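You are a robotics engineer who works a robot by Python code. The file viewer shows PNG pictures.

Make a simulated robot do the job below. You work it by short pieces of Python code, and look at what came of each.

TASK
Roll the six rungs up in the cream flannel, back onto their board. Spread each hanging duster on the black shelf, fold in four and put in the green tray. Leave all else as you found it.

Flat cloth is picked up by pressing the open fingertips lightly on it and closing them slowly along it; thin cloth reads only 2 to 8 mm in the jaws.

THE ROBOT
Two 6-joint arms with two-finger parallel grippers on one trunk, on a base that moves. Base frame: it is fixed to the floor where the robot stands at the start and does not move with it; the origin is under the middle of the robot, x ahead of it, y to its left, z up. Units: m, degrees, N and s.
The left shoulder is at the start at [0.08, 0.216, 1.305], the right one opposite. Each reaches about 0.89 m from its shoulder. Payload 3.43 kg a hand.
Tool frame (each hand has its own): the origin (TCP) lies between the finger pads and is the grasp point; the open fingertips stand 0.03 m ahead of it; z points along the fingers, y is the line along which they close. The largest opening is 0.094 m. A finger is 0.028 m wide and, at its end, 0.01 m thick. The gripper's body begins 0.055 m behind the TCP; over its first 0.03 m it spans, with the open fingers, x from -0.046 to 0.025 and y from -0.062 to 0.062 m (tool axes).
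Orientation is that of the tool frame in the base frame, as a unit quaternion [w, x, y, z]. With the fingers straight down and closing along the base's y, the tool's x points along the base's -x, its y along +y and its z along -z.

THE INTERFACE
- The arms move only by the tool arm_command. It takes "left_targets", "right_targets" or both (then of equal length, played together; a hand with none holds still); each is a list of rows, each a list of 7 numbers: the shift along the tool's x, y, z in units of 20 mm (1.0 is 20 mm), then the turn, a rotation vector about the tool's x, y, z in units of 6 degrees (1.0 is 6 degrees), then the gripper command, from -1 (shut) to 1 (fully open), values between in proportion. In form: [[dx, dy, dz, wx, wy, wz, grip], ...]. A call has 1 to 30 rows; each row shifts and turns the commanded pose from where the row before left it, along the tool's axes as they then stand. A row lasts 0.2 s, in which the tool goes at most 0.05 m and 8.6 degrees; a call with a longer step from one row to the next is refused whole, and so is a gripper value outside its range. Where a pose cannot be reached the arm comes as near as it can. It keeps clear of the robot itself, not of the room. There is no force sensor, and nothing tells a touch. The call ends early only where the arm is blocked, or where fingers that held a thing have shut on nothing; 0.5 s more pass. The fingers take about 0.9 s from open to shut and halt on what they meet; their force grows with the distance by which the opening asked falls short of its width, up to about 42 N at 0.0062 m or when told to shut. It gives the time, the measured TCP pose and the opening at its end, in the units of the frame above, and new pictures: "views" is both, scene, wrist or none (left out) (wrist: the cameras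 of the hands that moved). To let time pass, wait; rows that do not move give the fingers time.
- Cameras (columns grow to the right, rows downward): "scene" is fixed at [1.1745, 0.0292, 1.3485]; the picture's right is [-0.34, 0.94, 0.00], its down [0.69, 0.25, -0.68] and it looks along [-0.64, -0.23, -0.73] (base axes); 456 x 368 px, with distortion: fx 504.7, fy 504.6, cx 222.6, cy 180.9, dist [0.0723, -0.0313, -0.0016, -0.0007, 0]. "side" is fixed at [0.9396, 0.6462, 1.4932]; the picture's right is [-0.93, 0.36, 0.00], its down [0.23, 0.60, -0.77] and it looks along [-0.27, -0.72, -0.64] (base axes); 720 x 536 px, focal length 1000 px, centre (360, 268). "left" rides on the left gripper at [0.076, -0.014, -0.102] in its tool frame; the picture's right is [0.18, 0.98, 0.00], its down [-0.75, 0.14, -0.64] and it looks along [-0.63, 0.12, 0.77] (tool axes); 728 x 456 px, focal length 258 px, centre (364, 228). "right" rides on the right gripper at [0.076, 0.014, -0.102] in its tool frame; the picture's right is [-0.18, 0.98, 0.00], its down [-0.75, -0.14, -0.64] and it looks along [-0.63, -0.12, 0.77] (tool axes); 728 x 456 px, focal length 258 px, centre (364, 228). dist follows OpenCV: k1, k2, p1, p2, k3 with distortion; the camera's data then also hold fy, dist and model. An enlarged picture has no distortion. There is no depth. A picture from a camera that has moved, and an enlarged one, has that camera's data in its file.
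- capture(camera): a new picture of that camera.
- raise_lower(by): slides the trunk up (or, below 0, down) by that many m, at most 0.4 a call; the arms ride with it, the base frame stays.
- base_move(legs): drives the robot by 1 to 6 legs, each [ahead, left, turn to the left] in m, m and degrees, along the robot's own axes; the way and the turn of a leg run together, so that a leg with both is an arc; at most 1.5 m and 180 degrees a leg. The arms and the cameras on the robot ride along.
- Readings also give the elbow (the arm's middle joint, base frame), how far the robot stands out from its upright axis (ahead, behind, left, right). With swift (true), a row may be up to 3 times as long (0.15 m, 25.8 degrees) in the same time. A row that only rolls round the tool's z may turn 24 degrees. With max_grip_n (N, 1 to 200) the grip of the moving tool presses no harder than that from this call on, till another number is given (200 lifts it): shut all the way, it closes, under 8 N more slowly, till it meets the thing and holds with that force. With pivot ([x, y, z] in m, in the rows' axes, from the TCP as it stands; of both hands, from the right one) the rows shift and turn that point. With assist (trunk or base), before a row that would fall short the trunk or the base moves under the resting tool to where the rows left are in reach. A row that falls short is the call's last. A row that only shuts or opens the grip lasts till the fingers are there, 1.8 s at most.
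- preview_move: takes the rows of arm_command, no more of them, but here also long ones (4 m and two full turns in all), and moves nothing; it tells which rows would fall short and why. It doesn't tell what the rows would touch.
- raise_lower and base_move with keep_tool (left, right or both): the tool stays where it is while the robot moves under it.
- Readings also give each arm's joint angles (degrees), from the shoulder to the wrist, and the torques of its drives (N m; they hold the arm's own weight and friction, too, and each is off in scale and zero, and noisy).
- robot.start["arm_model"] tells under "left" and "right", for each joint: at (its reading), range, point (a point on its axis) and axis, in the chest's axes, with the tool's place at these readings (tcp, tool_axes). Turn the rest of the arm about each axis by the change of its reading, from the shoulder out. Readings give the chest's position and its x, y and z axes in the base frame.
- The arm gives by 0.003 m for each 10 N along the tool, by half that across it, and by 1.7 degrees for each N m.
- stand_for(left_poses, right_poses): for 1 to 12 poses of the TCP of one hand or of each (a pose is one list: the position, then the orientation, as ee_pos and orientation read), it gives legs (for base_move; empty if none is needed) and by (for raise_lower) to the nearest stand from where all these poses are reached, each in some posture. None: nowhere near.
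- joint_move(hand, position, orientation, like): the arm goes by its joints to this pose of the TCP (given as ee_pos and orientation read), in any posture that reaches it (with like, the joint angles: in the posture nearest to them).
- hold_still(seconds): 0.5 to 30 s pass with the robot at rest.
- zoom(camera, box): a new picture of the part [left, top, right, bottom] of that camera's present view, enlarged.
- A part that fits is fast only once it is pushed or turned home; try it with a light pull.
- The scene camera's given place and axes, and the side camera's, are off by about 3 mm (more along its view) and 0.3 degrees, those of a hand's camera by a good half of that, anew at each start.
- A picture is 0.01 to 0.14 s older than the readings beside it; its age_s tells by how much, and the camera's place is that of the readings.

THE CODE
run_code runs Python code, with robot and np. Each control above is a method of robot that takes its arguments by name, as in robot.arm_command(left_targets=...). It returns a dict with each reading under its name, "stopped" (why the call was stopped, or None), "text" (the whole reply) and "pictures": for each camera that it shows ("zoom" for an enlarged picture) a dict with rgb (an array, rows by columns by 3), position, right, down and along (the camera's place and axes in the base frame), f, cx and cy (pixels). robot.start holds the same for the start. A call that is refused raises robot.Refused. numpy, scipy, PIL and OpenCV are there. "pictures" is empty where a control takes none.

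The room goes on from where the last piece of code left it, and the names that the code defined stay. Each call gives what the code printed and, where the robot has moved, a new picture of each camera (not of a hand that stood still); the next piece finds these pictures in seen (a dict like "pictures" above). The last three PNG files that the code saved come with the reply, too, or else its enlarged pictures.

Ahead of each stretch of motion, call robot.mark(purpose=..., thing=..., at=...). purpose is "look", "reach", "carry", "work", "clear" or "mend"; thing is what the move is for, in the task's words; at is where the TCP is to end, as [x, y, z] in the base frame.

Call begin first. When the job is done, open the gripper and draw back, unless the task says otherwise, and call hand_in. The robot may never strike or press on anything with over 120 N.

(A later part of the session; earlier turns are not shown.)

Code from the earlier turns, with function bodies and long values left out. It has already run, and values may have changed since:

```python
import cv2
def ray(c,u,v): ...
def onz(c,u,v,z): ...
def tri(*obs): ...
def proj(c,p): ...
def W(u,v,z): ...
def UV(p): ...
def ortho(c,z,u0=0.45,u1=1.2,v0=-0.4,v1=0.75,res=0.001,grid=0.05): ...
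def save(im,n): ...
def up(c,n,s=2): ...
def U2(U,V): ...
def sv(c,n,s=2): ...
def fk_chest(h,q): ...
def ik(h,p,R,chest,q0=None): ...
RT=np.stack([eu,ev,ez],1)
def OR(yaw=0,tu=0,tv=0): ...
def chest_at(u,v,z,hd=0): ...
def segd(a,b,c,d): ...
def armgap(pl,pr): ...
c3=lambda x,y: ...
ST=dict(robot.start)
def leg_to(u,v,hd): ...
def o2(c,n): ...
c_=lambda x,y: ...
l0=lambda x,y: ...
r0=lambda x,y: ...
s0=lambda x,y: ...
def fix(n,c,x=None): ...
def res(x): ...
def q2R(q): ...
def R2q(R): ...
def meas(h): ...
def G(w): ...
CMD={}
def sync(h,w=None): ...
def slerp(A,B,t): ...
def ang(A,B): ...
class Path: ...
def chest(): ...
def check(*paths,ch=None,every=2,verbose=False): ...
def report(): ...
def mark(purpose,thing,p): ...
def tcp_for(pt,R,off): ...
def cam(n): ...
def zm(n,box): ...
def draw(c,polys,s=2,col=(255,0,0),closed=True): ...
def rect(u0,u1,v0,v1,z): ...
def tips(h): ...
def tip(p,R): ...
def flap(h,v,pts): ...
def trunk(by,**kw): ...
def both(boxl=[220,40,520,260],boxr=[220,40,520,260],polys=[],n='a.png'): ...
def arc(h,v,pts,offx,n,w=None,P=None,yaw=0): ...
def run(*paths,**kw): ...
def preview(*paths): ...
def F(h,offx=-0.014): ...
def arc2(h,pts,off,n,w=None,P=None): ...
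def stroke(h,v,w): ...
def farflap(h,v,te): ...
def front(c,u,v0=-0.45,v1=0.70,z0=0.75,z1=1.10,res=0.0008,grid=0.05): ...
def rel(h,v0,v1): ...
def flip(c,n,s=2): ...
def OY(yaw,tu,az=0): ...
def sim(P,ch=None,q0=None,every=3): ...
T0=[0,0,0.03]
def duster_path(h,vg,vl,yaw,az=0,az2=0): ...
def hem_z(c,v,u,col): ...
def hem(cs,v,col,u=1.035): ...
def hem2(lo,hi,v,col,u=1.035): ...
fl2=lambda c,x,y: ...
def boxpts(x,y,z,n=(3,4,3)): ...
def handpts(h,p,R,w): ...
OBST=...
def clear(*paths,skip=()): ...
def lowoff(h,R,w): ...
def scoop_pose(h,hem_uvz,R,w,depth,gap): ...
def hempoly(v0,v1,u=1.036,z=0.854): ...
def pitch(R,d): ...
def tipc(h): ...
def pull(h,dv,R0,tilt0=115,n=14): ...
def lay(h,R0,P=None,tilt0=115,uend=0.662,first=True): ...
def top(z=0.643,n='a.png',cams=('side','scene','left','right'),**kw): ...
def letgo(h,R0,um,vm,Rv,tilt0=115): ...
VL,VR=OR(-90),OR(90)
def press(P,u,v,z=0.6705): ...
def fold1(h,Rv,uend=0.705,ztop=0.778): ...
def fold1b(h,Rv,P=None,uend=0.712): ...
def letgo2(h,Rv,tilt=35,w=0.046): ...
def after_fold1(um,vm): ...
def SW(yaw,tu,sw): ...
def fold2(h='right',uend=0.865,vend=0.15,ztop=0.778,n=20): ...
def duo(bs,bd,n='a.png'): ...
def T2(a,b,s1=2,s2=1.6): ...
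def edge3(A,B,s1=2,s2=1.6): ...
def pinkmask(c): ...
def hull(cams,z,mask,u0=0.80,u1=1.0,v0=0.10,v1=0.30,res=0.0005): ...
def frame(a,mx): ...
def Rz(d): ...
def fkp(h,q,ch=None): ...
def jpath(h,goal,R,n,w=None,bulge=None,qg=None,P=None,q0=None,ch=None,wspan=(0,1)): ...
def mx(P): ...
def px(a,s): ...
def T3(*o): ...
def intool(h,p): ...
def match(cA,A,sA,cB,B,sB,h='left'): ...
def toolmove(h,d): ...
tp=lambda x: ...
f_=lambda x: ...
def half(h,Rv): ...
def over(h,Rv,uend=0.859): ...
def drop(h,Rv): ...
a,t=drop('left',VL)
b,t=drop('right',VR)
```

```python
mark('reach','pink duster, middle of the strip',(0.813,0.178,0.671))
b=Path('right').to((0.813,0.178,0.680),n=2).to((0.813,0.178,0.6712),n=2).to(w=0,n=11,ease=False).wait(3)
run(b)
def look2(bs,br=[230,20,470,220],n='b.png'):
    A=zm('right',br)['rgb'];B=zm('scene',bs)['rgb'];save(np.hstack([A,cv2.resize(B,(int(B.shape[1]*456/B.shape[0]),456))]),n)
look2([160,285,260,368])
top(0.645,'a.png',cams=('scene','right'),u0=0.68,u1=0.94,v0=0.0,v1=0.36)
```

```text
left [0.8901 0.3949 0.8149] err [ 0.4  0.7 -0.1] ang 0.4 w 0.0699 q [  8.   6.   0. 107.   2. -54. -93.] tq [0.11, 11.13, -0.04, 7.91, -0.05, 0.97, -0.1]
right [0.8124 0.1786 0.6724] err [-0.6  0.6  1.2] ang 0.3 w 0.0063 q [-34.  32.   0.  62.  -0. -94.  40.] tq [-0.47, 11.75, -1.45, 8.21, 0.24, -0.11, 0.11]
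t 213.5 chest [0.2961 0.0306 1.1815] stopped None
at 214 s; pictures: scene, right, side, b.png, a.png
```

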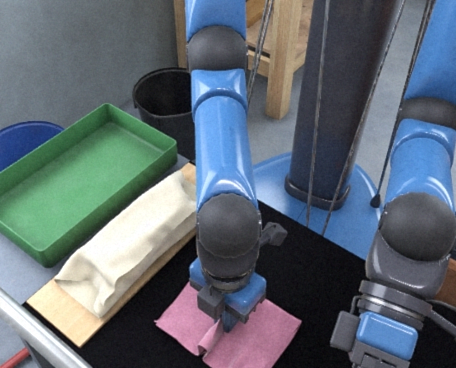

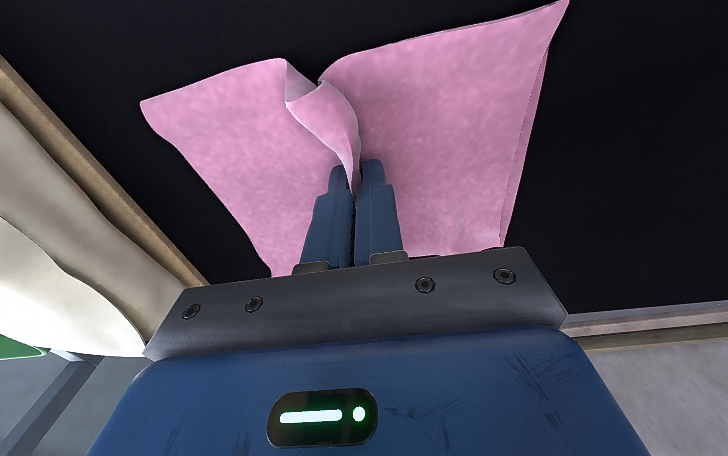

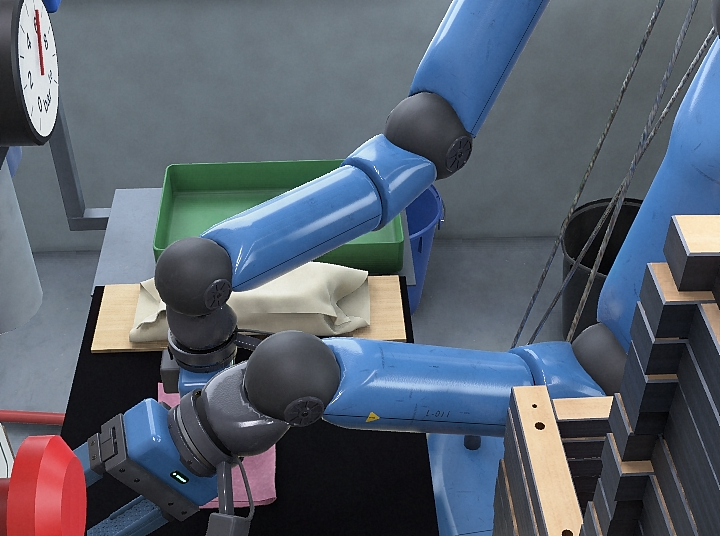

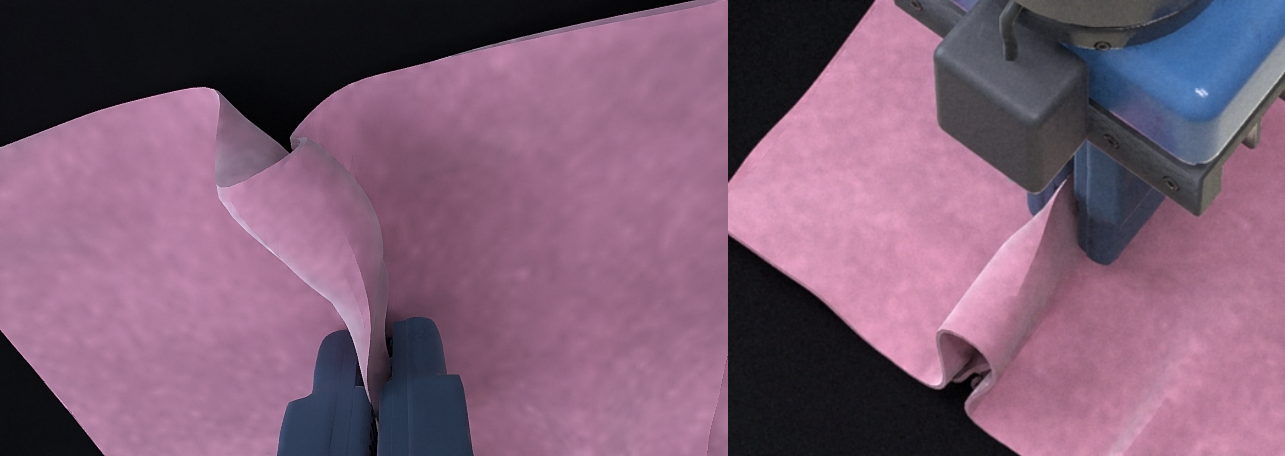

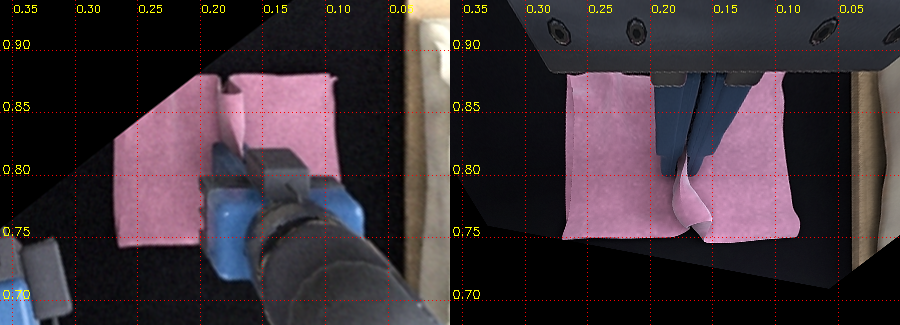

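```python
sv(zm('scene',[188,330,228,365]),'c.png',1.5)
mark('work','pink duster, second fold',(0.815,0.178,0.70))
b=arc2('right',[(0.816,0.178,0.672,OR(0,4))],T0,4);run(b)
look2([160,285,260,368])
```

```text
left [0.8902 0.3949 0.8148] err [ 0.5  0.7 -0.2] ang 0.4 w 0.0699 q [  8.   6.   0. 107.   2. -54. -93.] tq [-0.19, 11.09, 0.1, 8.15, -0.03, 0.96, -0.16]
right [0.813  0.1788 0.7016] err [-0.9  0.8 -0.3] ang 0.6 w 0.0063 q [-34.  30.   0.  70.  -2. -98.  41.] tq [-0.66, 12.68, -1.36, 9.89, 0.16, 0.02, 0.12]
t 214.7 chest [0.2963 0.0307 1.1815] stopped None
at 215 s; pictures: scene, right, side, c.png, b.png
```

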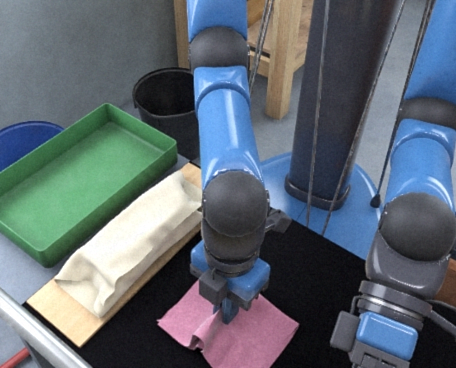

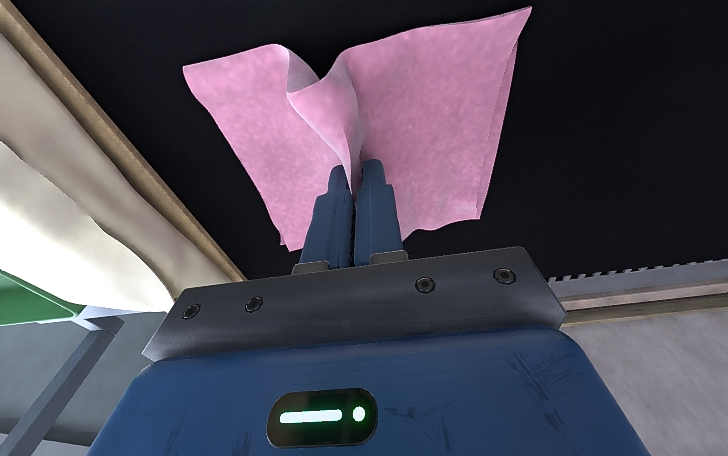

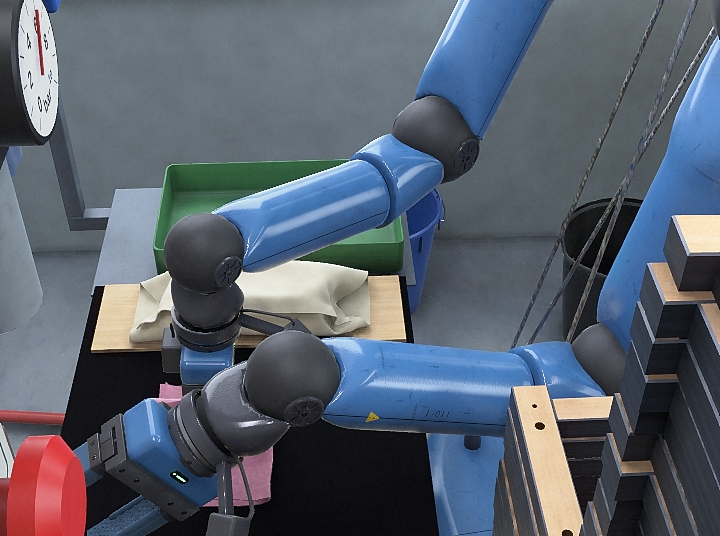

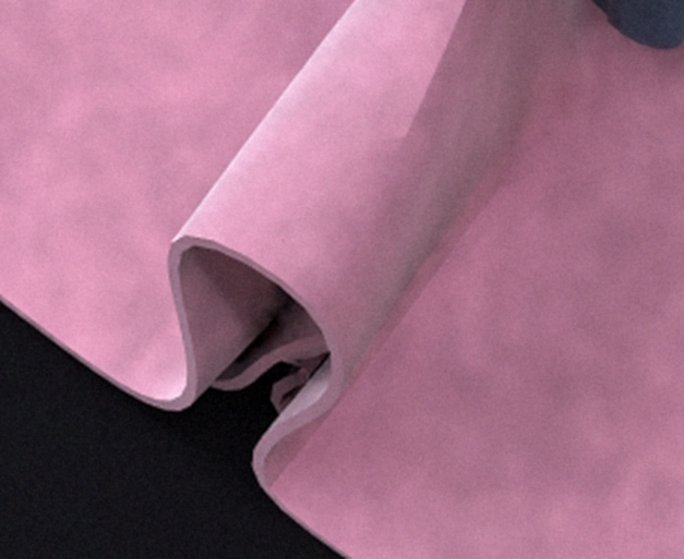

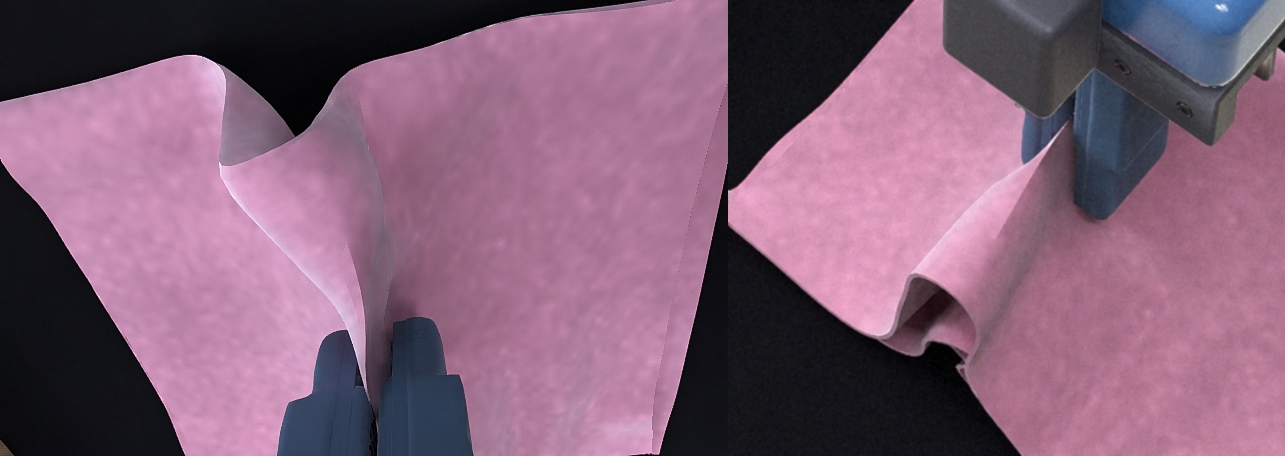

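```python
b=arc2('right',[(0.825,0.176,0.72,OR(8,11)),(0.85,0.165,0.748,OR(42,18)),(0.89,0.15,0.752,OR(90,22))],T0,16).wait(2)
print(mx(b));sim(b,every=0);check(b);clear(b)
if mx(b)[1]<=8.6:
    mark('work','pink duster, second fold',b.last[0]);run(b);look2([120,260,250,368],[300,20,560,270])
```

```text
(np.float64(0.011), np.float64(8.8))
right max step [1. 0. 0. 2. 1. 1. 9.] err 0.0 J5 -14.0 -3.0 J7 -54.0 41.0
rows 18 ik err {'left': np.float64(0.0), 'right': np.float64(0.0)} arm gap 0.189 stack 0.072 end q {'right': [-32.0, 29.0, 0.0, 84.0, -14.0, -95.0, -54.0]}
near: {}
at 215 s; pictures: none, as the robot has not moved
```

```python
b=arc2('right',[(0.825,0.176,0.72,OR(8,11)),(0.85,0.165,0.748,OR(42,18)),(0.89,0.15,0.752,OR(90,22))],T0,17).wait(2)
mark('work','pink duster, second fold',b.last[0]);run(b);look2([120,260,250,368],[300,20,560,270])
```

```text
left [0.8901 0.3949 0.8148] err [ 0.4  0.7 -0.2] ang 0.4 w 0.0699 q [  8.   6.   0. 107.   2. -54. -93.] tq [0.24, 11.16, 0.02, 7.85, -0.04, 0.95, -0.12]
right [0.8787 0.1506 0.7793] err [-0.   0.6 -0.5] ang 0.2 w 0.0061 q [-32.  29.   0.  84. -14. -95. -54.] tq [-0.37, 12.0, -1.35, 10.32, -0.03, 0.46, 0.11]
t 218.5 chest [0.2963 0.0306 1.1815] stopped None
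at 219 s; pictures: scene, right, side, b.png
```

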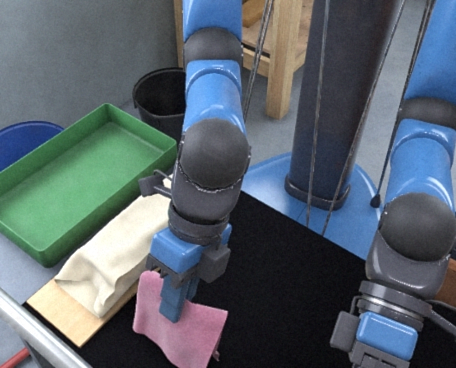

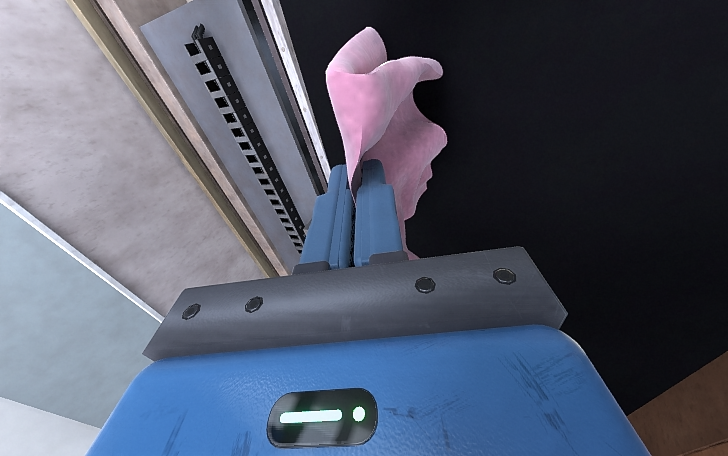

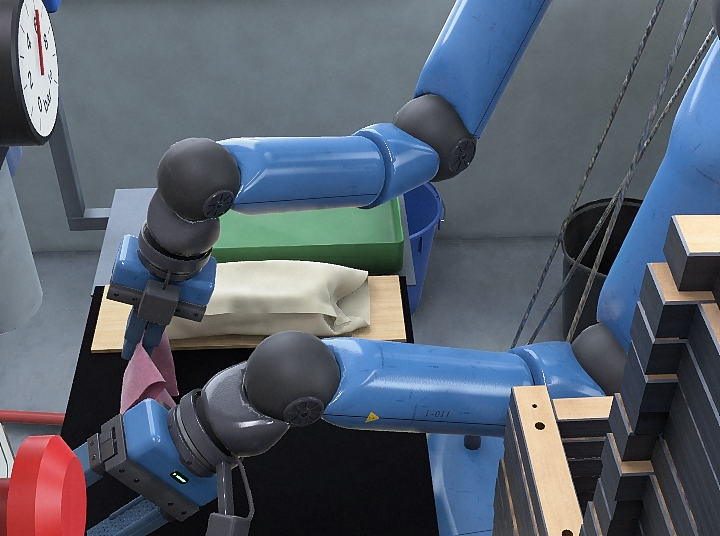

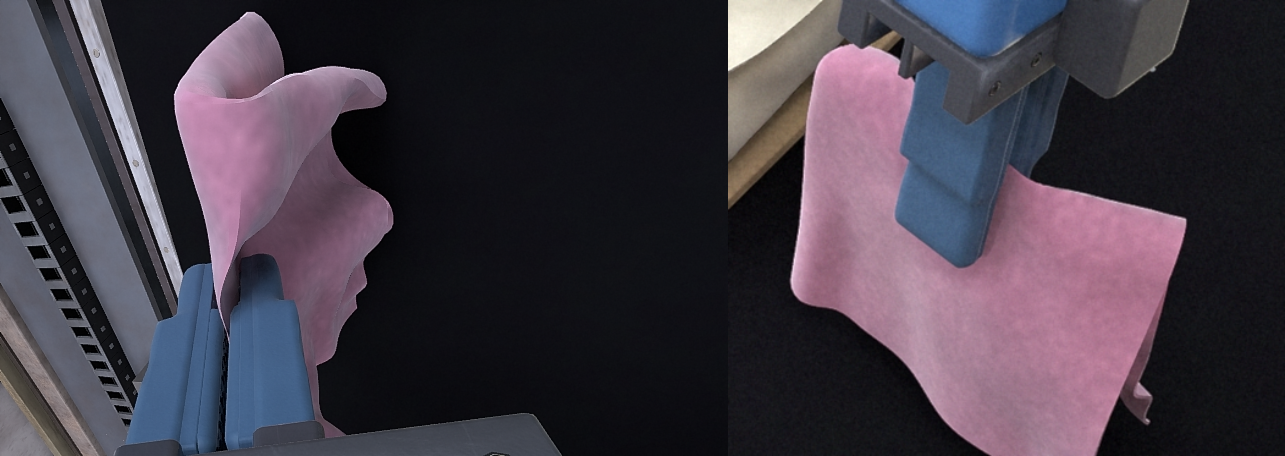

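```python
def lay2(h='right',uend=0.785,tilt=50):
    v=tipc(h)[1];return arc2(h,[(uend+0.08,v,0.722,OR(90,28)),(uend+0.035,v,0.678,OR(90,41)),(uend,v,0.655,OR(90,tilt))],T0,11)
b=lay2();print(mx(b));sim(b,every=0);check(b);clear(b);preview(b)
mark('work','pink duster, lay it down folded in four',b.last[0]);run(b);look2([140,250,290,368],[200,20,460,270])
top(0.646,'a.png',cams=('side','scene','right'),u0=0.68,u1=0.94,v0=0.0,v1=0.30)
```

```text
(np.float64(0.018), np.float64(3.3))
right max step [2. 3. 0. 1. 4. 4. 4.] err 0.0 J5 -44.0 -14.0 J7 -54.0 -25.0
rows 11 ik err {'left': np.float64(0.0), 'right': np.float64(0.0)} arm gap 0.178 stack 0.072 end q {'right': [-51.0, 4.0, 0.0, 90.0, -44.0, -69.0, -25.0]}
near: {'right finger shelf': (0.006, 11), 'right body shelf': (0.024, 11), 'right cam roll': (0.021, 11)}
every row is in reach
left [0.8901 0.3948 0.8148] err [ 0.4  0.6 -0.2] ang 0.4 w 0.0699 q [  8.   6.   0. 107.   2. -54. -93.] tq [0.04, 11.22, 0.22, 8.32, -0.03, 0.94, -0.14]
right [0.7612 0.1502 0.6748] err [-0.8  0.2  0.5] ang 0.2 w 0.0061 q [-51.   4.   0.  90. -44. -69. -25.] tq [-0.89, 7.22, -1.34, 9.82, -0.58, 0.32, 0.09]
t 222.9 chest [0.2963 0.0305 1.1815] stopped None
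at 223 s; pictures: scene, right, side, b.png, a.png
```

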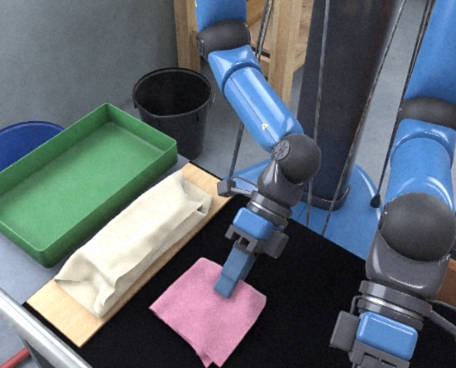

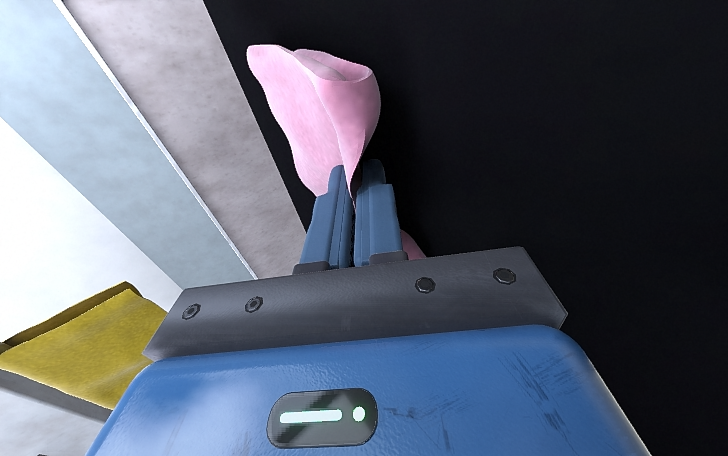

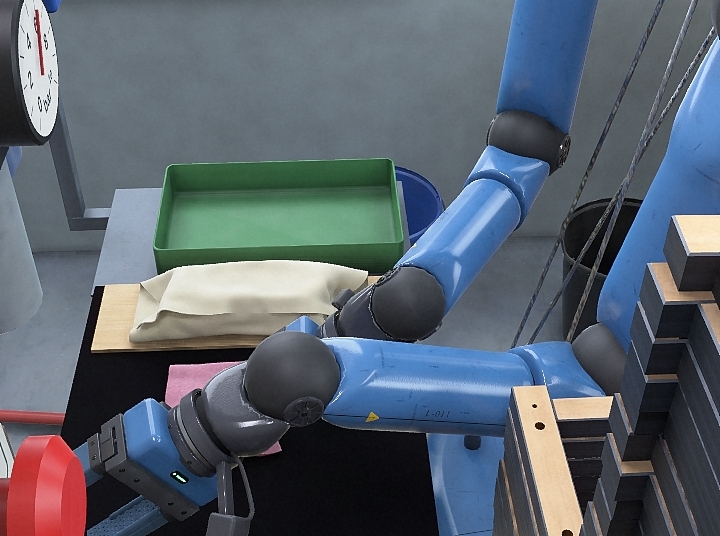

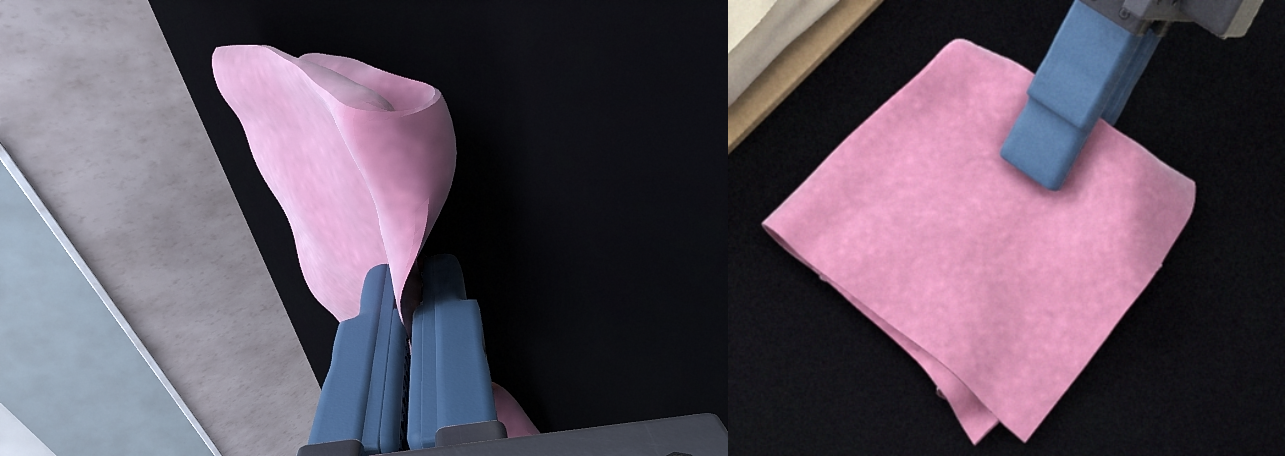

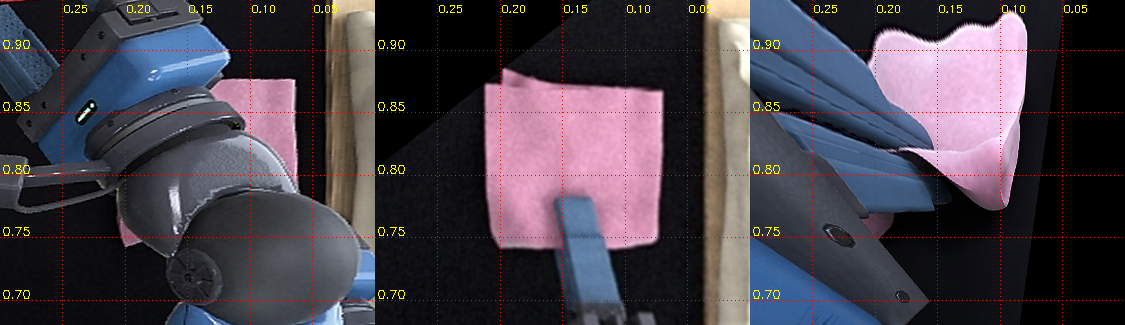

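```python
R=CMD['right'][1];lo=lambda w:np.array(lowoff('right',R,w));print(lo(0.006))
t=CMD['right'][0]+RT.T@R@lo(0.006);print('lower pad tip',t)
b=Path('right')
for du,dz,w in [(-0.001,0,0.02),(-0.004,-0.001,0.036),(-0.014,-0.002,0.04),(-0.028,-0.002,0.04),(-0.042,-0.002,0.04),(-0.052,-0.002,0.04)]:
    b.add(tcp_for(t+[du,0,dz],R,lo(w)),R,w)
b.wait(3);clear(b);check(b)
mark('clear','pink duster, let the fold settle',b.last[0]);run(b);look2([140,250,290,368],[200,20,460,270])
top(0.646,'a.png',cams=('side','scene','right'),u0=0.68,u1=0.94,v0=0.0,v1=0.30)
```

```text
[0.    0.003 0.03 ]
lower pad tip [0.7831 0.15   0.6527]
near: {'right finger shelf': (0.002, 3), 'right body shelf': (0.024, 0), 'right cam roll': (0.021, 0)}
rows 9 ik err {'left': np.float64(0.0), 'right': np.float64(0.0)} arm gap 0.162 stack 0.072 end q {'right': [-56.0, 1.0, 0.0, 95.0, -45.0, -74.0, -22.0]}
left [0.8901 0.3949 0.8148] err [ 0.4  0.7 -0.2] ang 0.4 w 0.0699 q [  8.   6.   0. 107.   2. -54. -93.] tq [0.08, 11.11, -0.07, 8.13, -0.11, 1.01, -0.1]
right [0.7204 0.1499 0.6859] err [-0.5 -0.1  0.6] ang 0.4 w 0.0401 q [-56.   1.   0.  96. -45. -74. -23.] tq [-0.74, 6.71, -1.24, 10.44, -0.5, 0.38, 0.07]
t 224.9 chest [0.2963 0.0306 1.1815] stopped None
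at 225 s; pictures: scene, right, side, b.png, a.png
```

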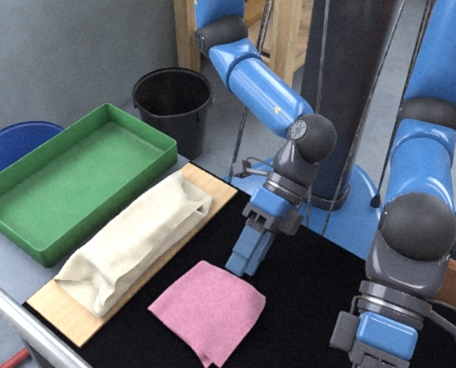

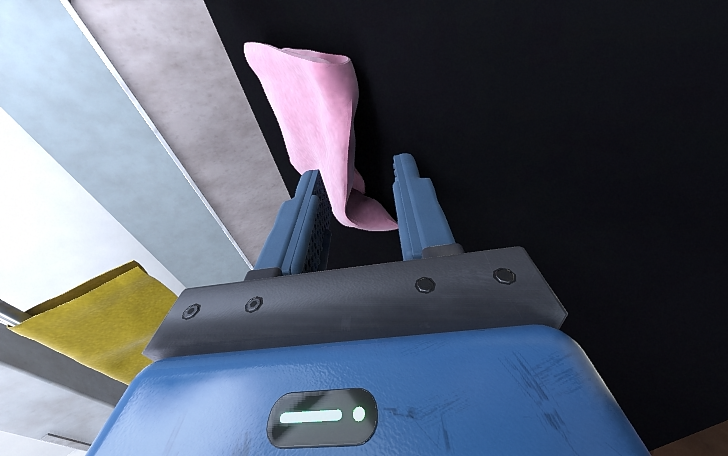

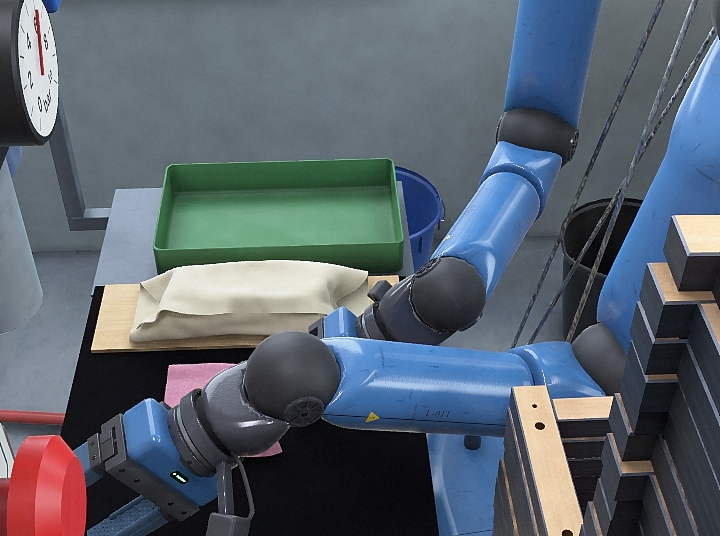

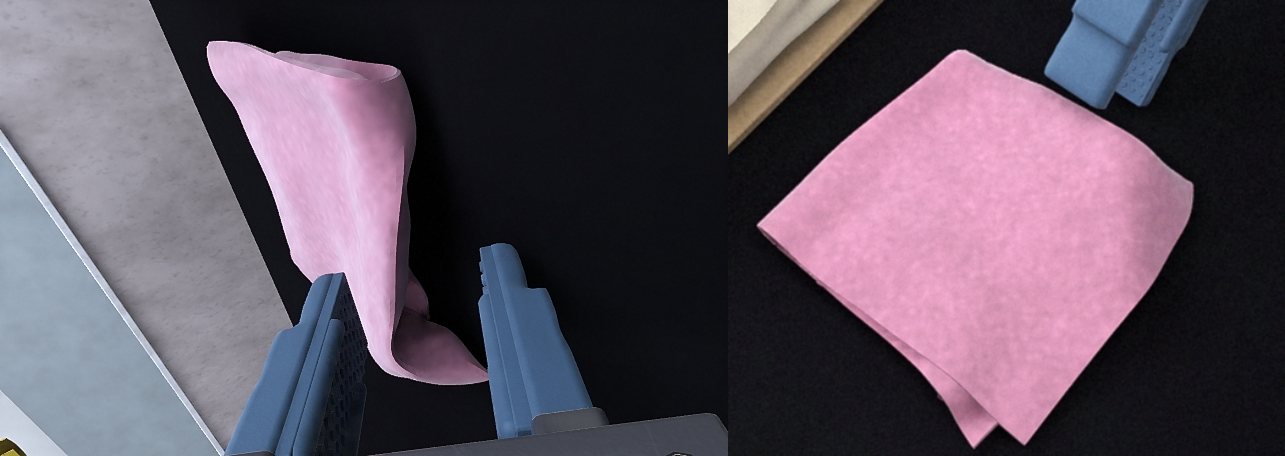

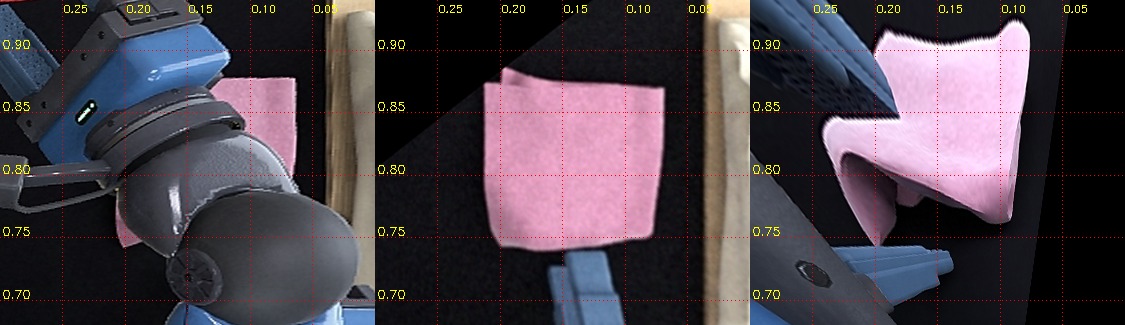

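```python
ST.update(robot.hold_still(seconds=1.0))
z1=zm('scene',[0,90,190,275]);z2=zm('side',[140,140,420,290]);sv(z1,'a.png',2.2);sv(z2,'b.png',1.6)
```

```text
at 226 s; pictures: scene, side, a.png, b.png
```

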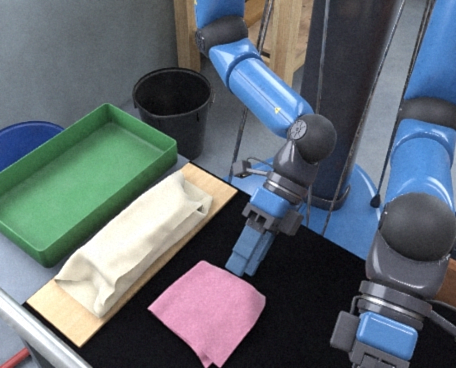

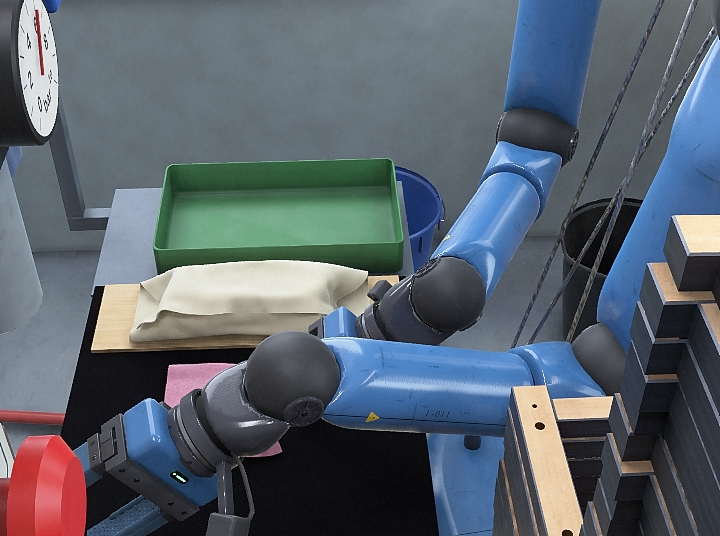

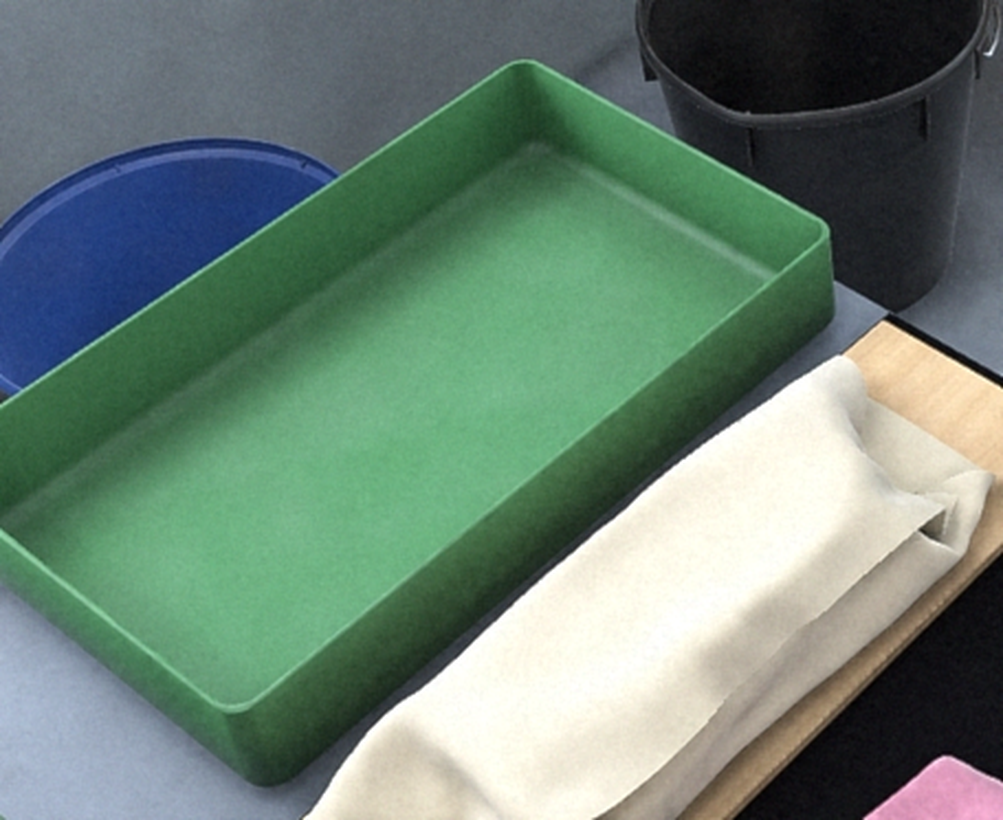

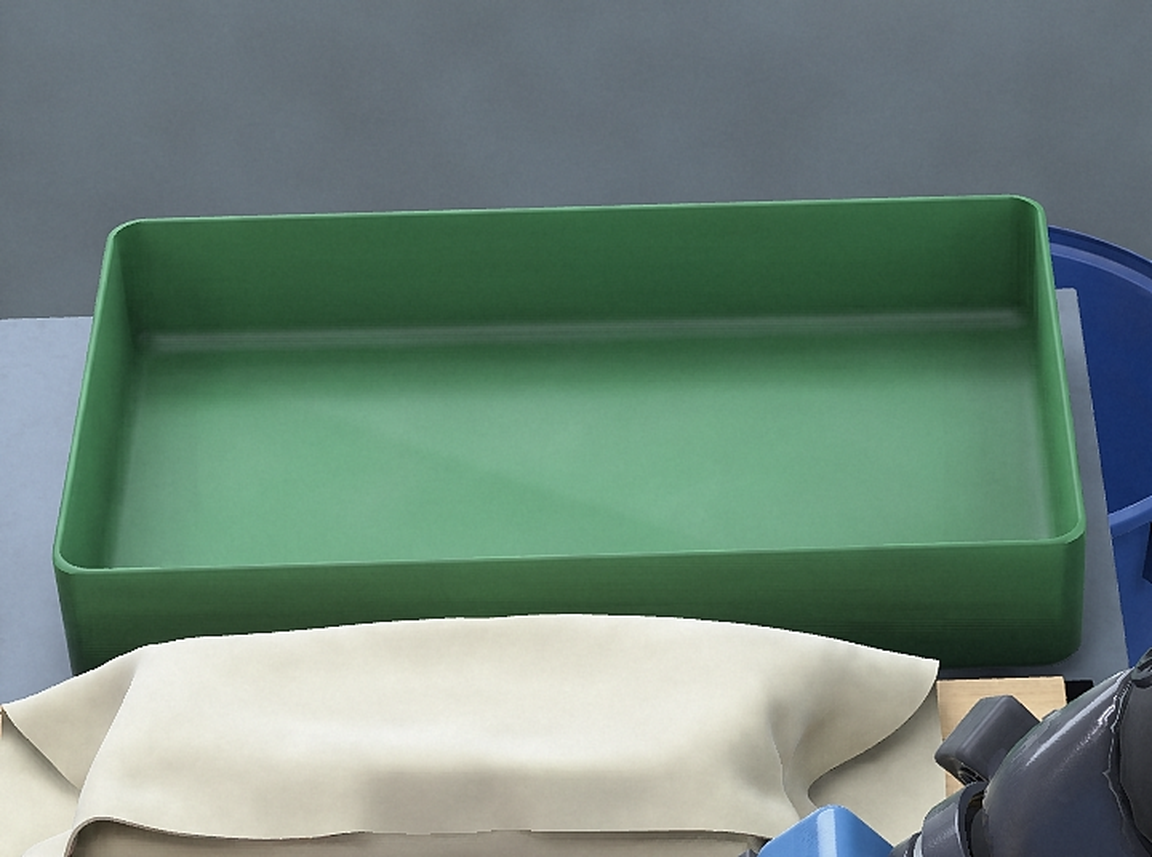

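```python
for n_,a_s,b_s in [('rim near-right',(525,62),(1037,202)),('rim near-left',(827,230),(1078,537)),('rim far-left',(230,710),(61,566)),('floor near-right',(533,148),(1025,320)),('foot near-left',(833,312),(1075,655))]:
    print(n_,T3((z1,a_s,2.2),(z2,b_s,1.6)))
for z in (0.60,0.61,0.62,0.63):
    print(z,'scene -v floor line',UV(onz(z1,*px((300,300),2.2),z)).round(3),'side',UV(onz(z2,*px((580,330),1.6),z)).round(3),'| near floor line scene',UV(onz(z1,*px((700,232),2.2),z)).round(3),'side',UV(onz(z2,*px((1040,480),1.6),z)).round(3),'| far foot',UV(onz(z1,*px((262,786),2.2),z)).round(3))
for p_ in [(119,224),(1037,202),(1078,537),(61,566)]: print(UV(onz(z2,*px(p_,1.6),0.677)).round(3))
```

```text
rim near-right (array([ 0.5867, -0.3115,  0.6746]), [0.0007, 0.0007])
rim near-left (array([ 0.587 , -0.1206,  0.6747]), [0.0, 0.0])
rim far-left (array([ 0.9103, -0.1209,  0.6753]), [0.0002, 0.0002])
floor near-right (array([ 0.5897, -0.3153,  0.6209]), [0.0005, 0.0005])
foot near-left (array([ 0.5868, -0.1218,  0.6238]), [0.0004, 0.0004])
0.6 scene -v floor line [ 0.719 -0.342  0.6  ] side [ 0.753 -0.347  0.6  ] | near floor line scene [ 0.569 -0.226  0.6  ] side [ 0.589 -0.248  0.6  ] | far foot [ 0.904 -0.14   0.6  ]
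0.61 scene -v floor line [ 0.724 -0.332  0.61 ] side [ 0.752 -0.333  0.61 ] | near floor line scene [ 0.576 -0.217  0.61 ] side [ 0.59  -0.235  0.61 ] | far foot [ 0.906 -0.133  0.61 ]
0.62 scene -v floor line [ 0.729 -0.322  0.62 ] side [ 0.752 -0.319  0.62 ] | near floor line scene [ 0.583 -0.209  0.62 ] side [ 0.591 -0.222  0.62 ] | far foot [ 0.909 -0.126  0.62 ]
0.63 scene -v floor line [ 0.734 -0.312  0.63 ] side [ 0.751 -0.305  0.63 ] | near floor line scene [ 0.59  -0.201  0.63 ] side [ 0.592 -0.209  0.63 ] | far foot [ 0.912 -0.119  0.63 ]
[ 0.911 -0.311  0.677]
[ 0.587 -0.309  0.677]
[ 0.587 -0.118  0.677]
[ 0.91  -0.118  0.677]
at 226 s; pictures: none, as the robot has not moved
```

```python
OBST.pop('tray');OBST.update({'tfloor':(0.584,0.913,-0.314,-0.117,0.5,0.622),'tnear':(0.583,0.589,-0.314,-0.117,0.6,0.676),'tfar':(0.908,0.914,-0.314,-0.117,0.6,0.676),'tleft':(0.584,0.913,-0.122,-0.116,0.6,0.676),'tright':(0.584,0.913,-0.315,-0.309,0.6,0.676)})
t=CMD['right'][0]+RT.T@R@lo(0.04);print(t)
b=Path('right')
for du,w in [(0.008,0.044),(0.02,0.046),(0.033,0.046),(0.045,0.046),(0.053,0.046),(0.055,0.034),(0.055,0.022),(0.055,0.010)]:
    b.add(tcp_for(t+[du,0,0],R,lo(w)),R,w)
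b.add(tcp_for(t+[0.055,0,0.001],R,lo(0.005)),R,0).wait(3);clear(b)
mark('reach','folded pink duster',b.last[0]);run(b);look2([140,250,290,368],[200,20,460,270])
```

```text
[0.7311 0.15   0.6507]
near: {'right finger shelf': (0.002, 0), 'right body shelf': (0.023, 12), 'right cam roll': (0.02, 8)}
left [0.8901 0.3949 0.8148] err [ 0.4  0.7 -0.2] ang 0.4 w 0.0699 q [  8.   6.   0. 107.   2. -54. -93.] tq [-0.16, 11.3, -0.26, 8.3, -0.03, 0.95, -0.11]
right [0.7639 0.1499 0.6726] err [-0.8 -0.1 -0.3] ang 0.2 w 0.0065 q [-50.   4.   0.  89. -44. -68. -25.] tq [-1.46, 7.6, -1.04, 9.62, -0.61, 0.54, 0.15]
t 228.5 chest [0.2963 0.0305 1.1815] stopped None
at 229 s; pictures: scene, right, side, b.png
```

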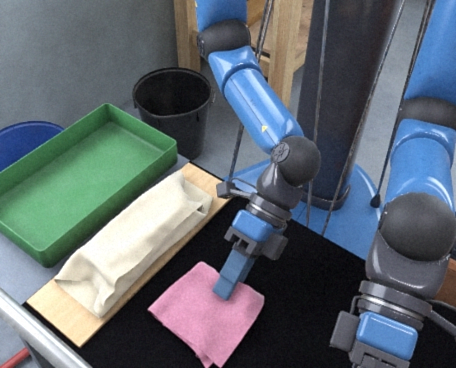

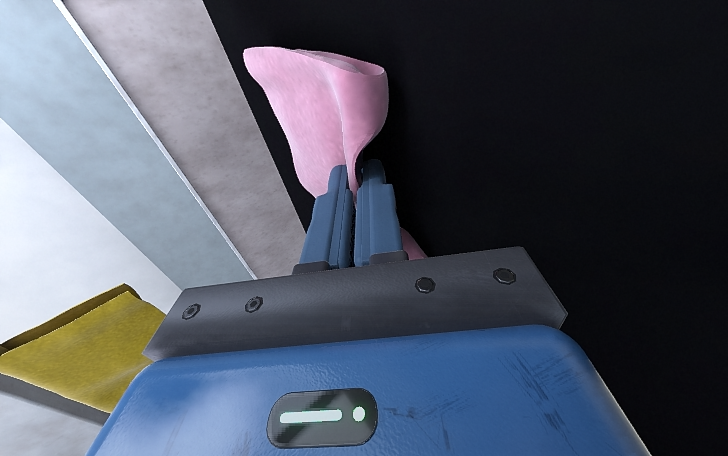

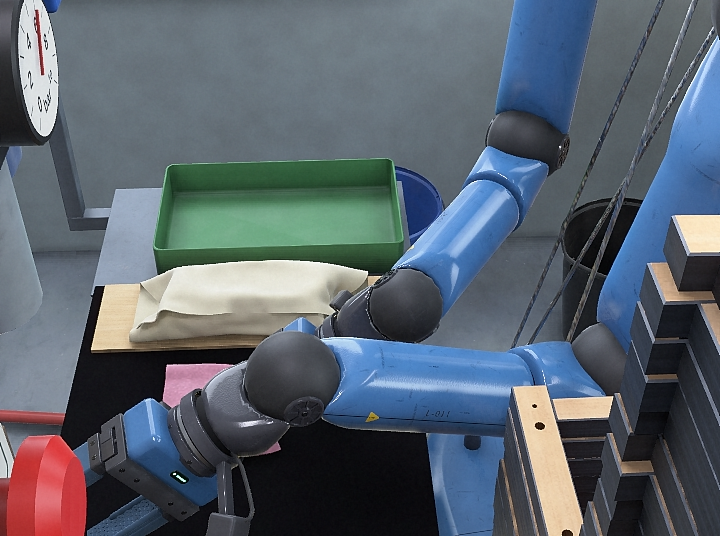

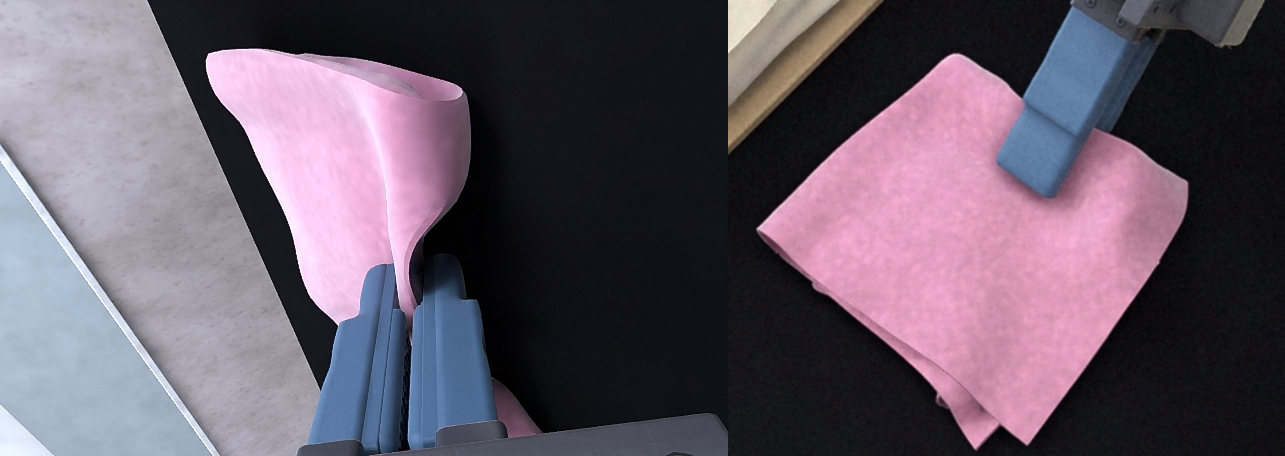

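```python
b=arc2('right',[(0.803,0.15,0.70,OR(90,44)),(0.83,0.135,0.775,OR(90,36))],T0,8)
b2=arc2('right',[(0.85,0.05,0.835,OR(90,33)),(0.865,-0.10,0.835,OR(90,31)),(0.87,-0.195,0.80,OR(90,28)),(0.876,-0.208,0.755,OR(90,25))],T0,17,P=Path('right').add(*b.last)) 
mark('carry','folded pink duster, to the green tray',(0.865,-0.208,0.78));run(b)
if ST['right_gripper_width']>0.004:
    b=arc2('right',[(0.85,0.05,0.835,OR(90,33)),(0.865,-0.10,0.835,OR(90,31)),(0.87,-0.195,0.80,OR(90,28)),(0.876,-0.208,0.755,OR(90,25))],T0,18).wait(2)
    print(mx(b));sim(b,every=0);clear(b);run(b)
duo([0,130,150,290],[120,110,330,290]);top(0.624,'b.png',cams=('side','scene','right'),u0=0.70,u1=0.95,v0=-0.34,v1=-0.09)
```

```text
left [0.8902 0.3949 0.8147] err [ 0.5  0.7 -0.3] ang 0.4 w 0.0699 q [  8.   6.   0. 107.   2. -54. -93.] tq [0.31, 11.68, 0.1, 7.63, -0.07, 0.9, -0.15]
right [0.8119 0.1351 0.7994] err [-0.4  0.1  0.1] ang 0.2 w 0.0065 q [-40.  15.   0. 105. -26. -93. -51.] tq [-1.37, 9.45, -1.37, 9.46, -0.32, 0.62, 0.18]
t 230.5 chest [0.2965 0.0306 1.1815] stopped None
(np.float64(0.031), np.float64(1.2))
right max step [5. 1. 0. 3. 3. 2. 4.] err 0.0 J5 -25.0 2.0 J7 -95.0 -51.0
near: {}
left [0.8902 0.3948 0.8148] err [ 0.5  0.6 -0.2] ang 0.4 w 0.0699 q [  8.   6.   0. 107.   2. -54. -93.] tq [-0.02, 11.38, 0.22, 8.09, 0.01, 0.96, -0.11]
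right [ 0.8642 -0.2071  0.7824] err [0.9 0.9 0.2] ang 0.1 w 0.0065 q [ 12.   8.   0. 114.   2. -98. -94.] tq [-1.0, 8.19, -1.18, 9.21, 0.15, 0.53, 0.13]
t 235.8 chest [0.2964 0.0305 1.1815] stopped None
at 236 s; pictures: scene, right, side, a.png, b.png
```

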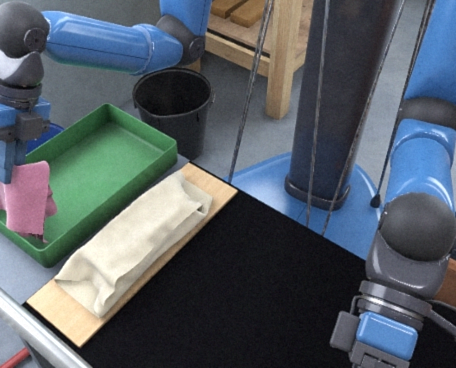

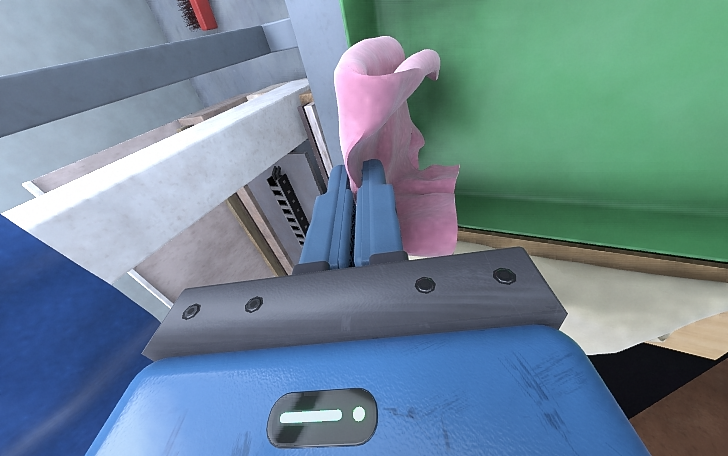

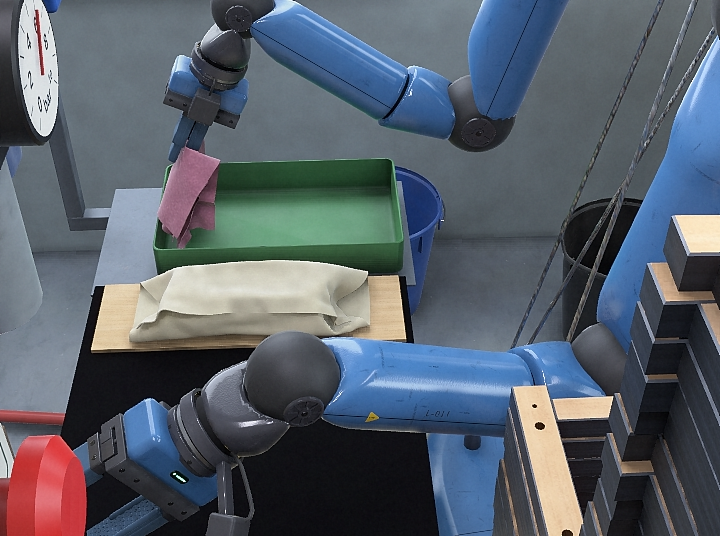

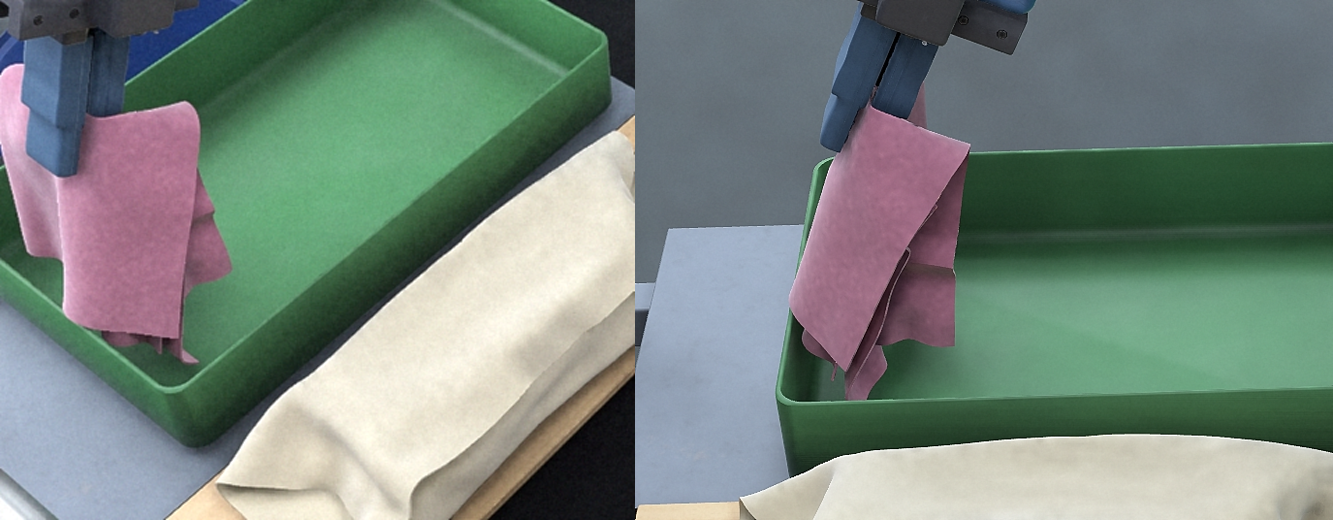

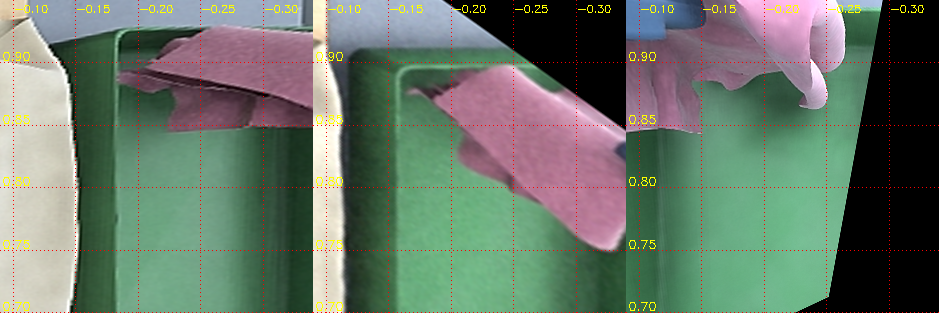

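```python
z1=zm('scene',[0,150,90,255]);z2=zm('side',[140,135,250,260]);z3=zm('right',[320,20,500,270]);sv(z1,'a.png',2);sv(z2,'b.png',1.4);sv(z3,'c.png',1.6)
```

```text
at 236 s; pictures: a.png, b.png, c.png
```

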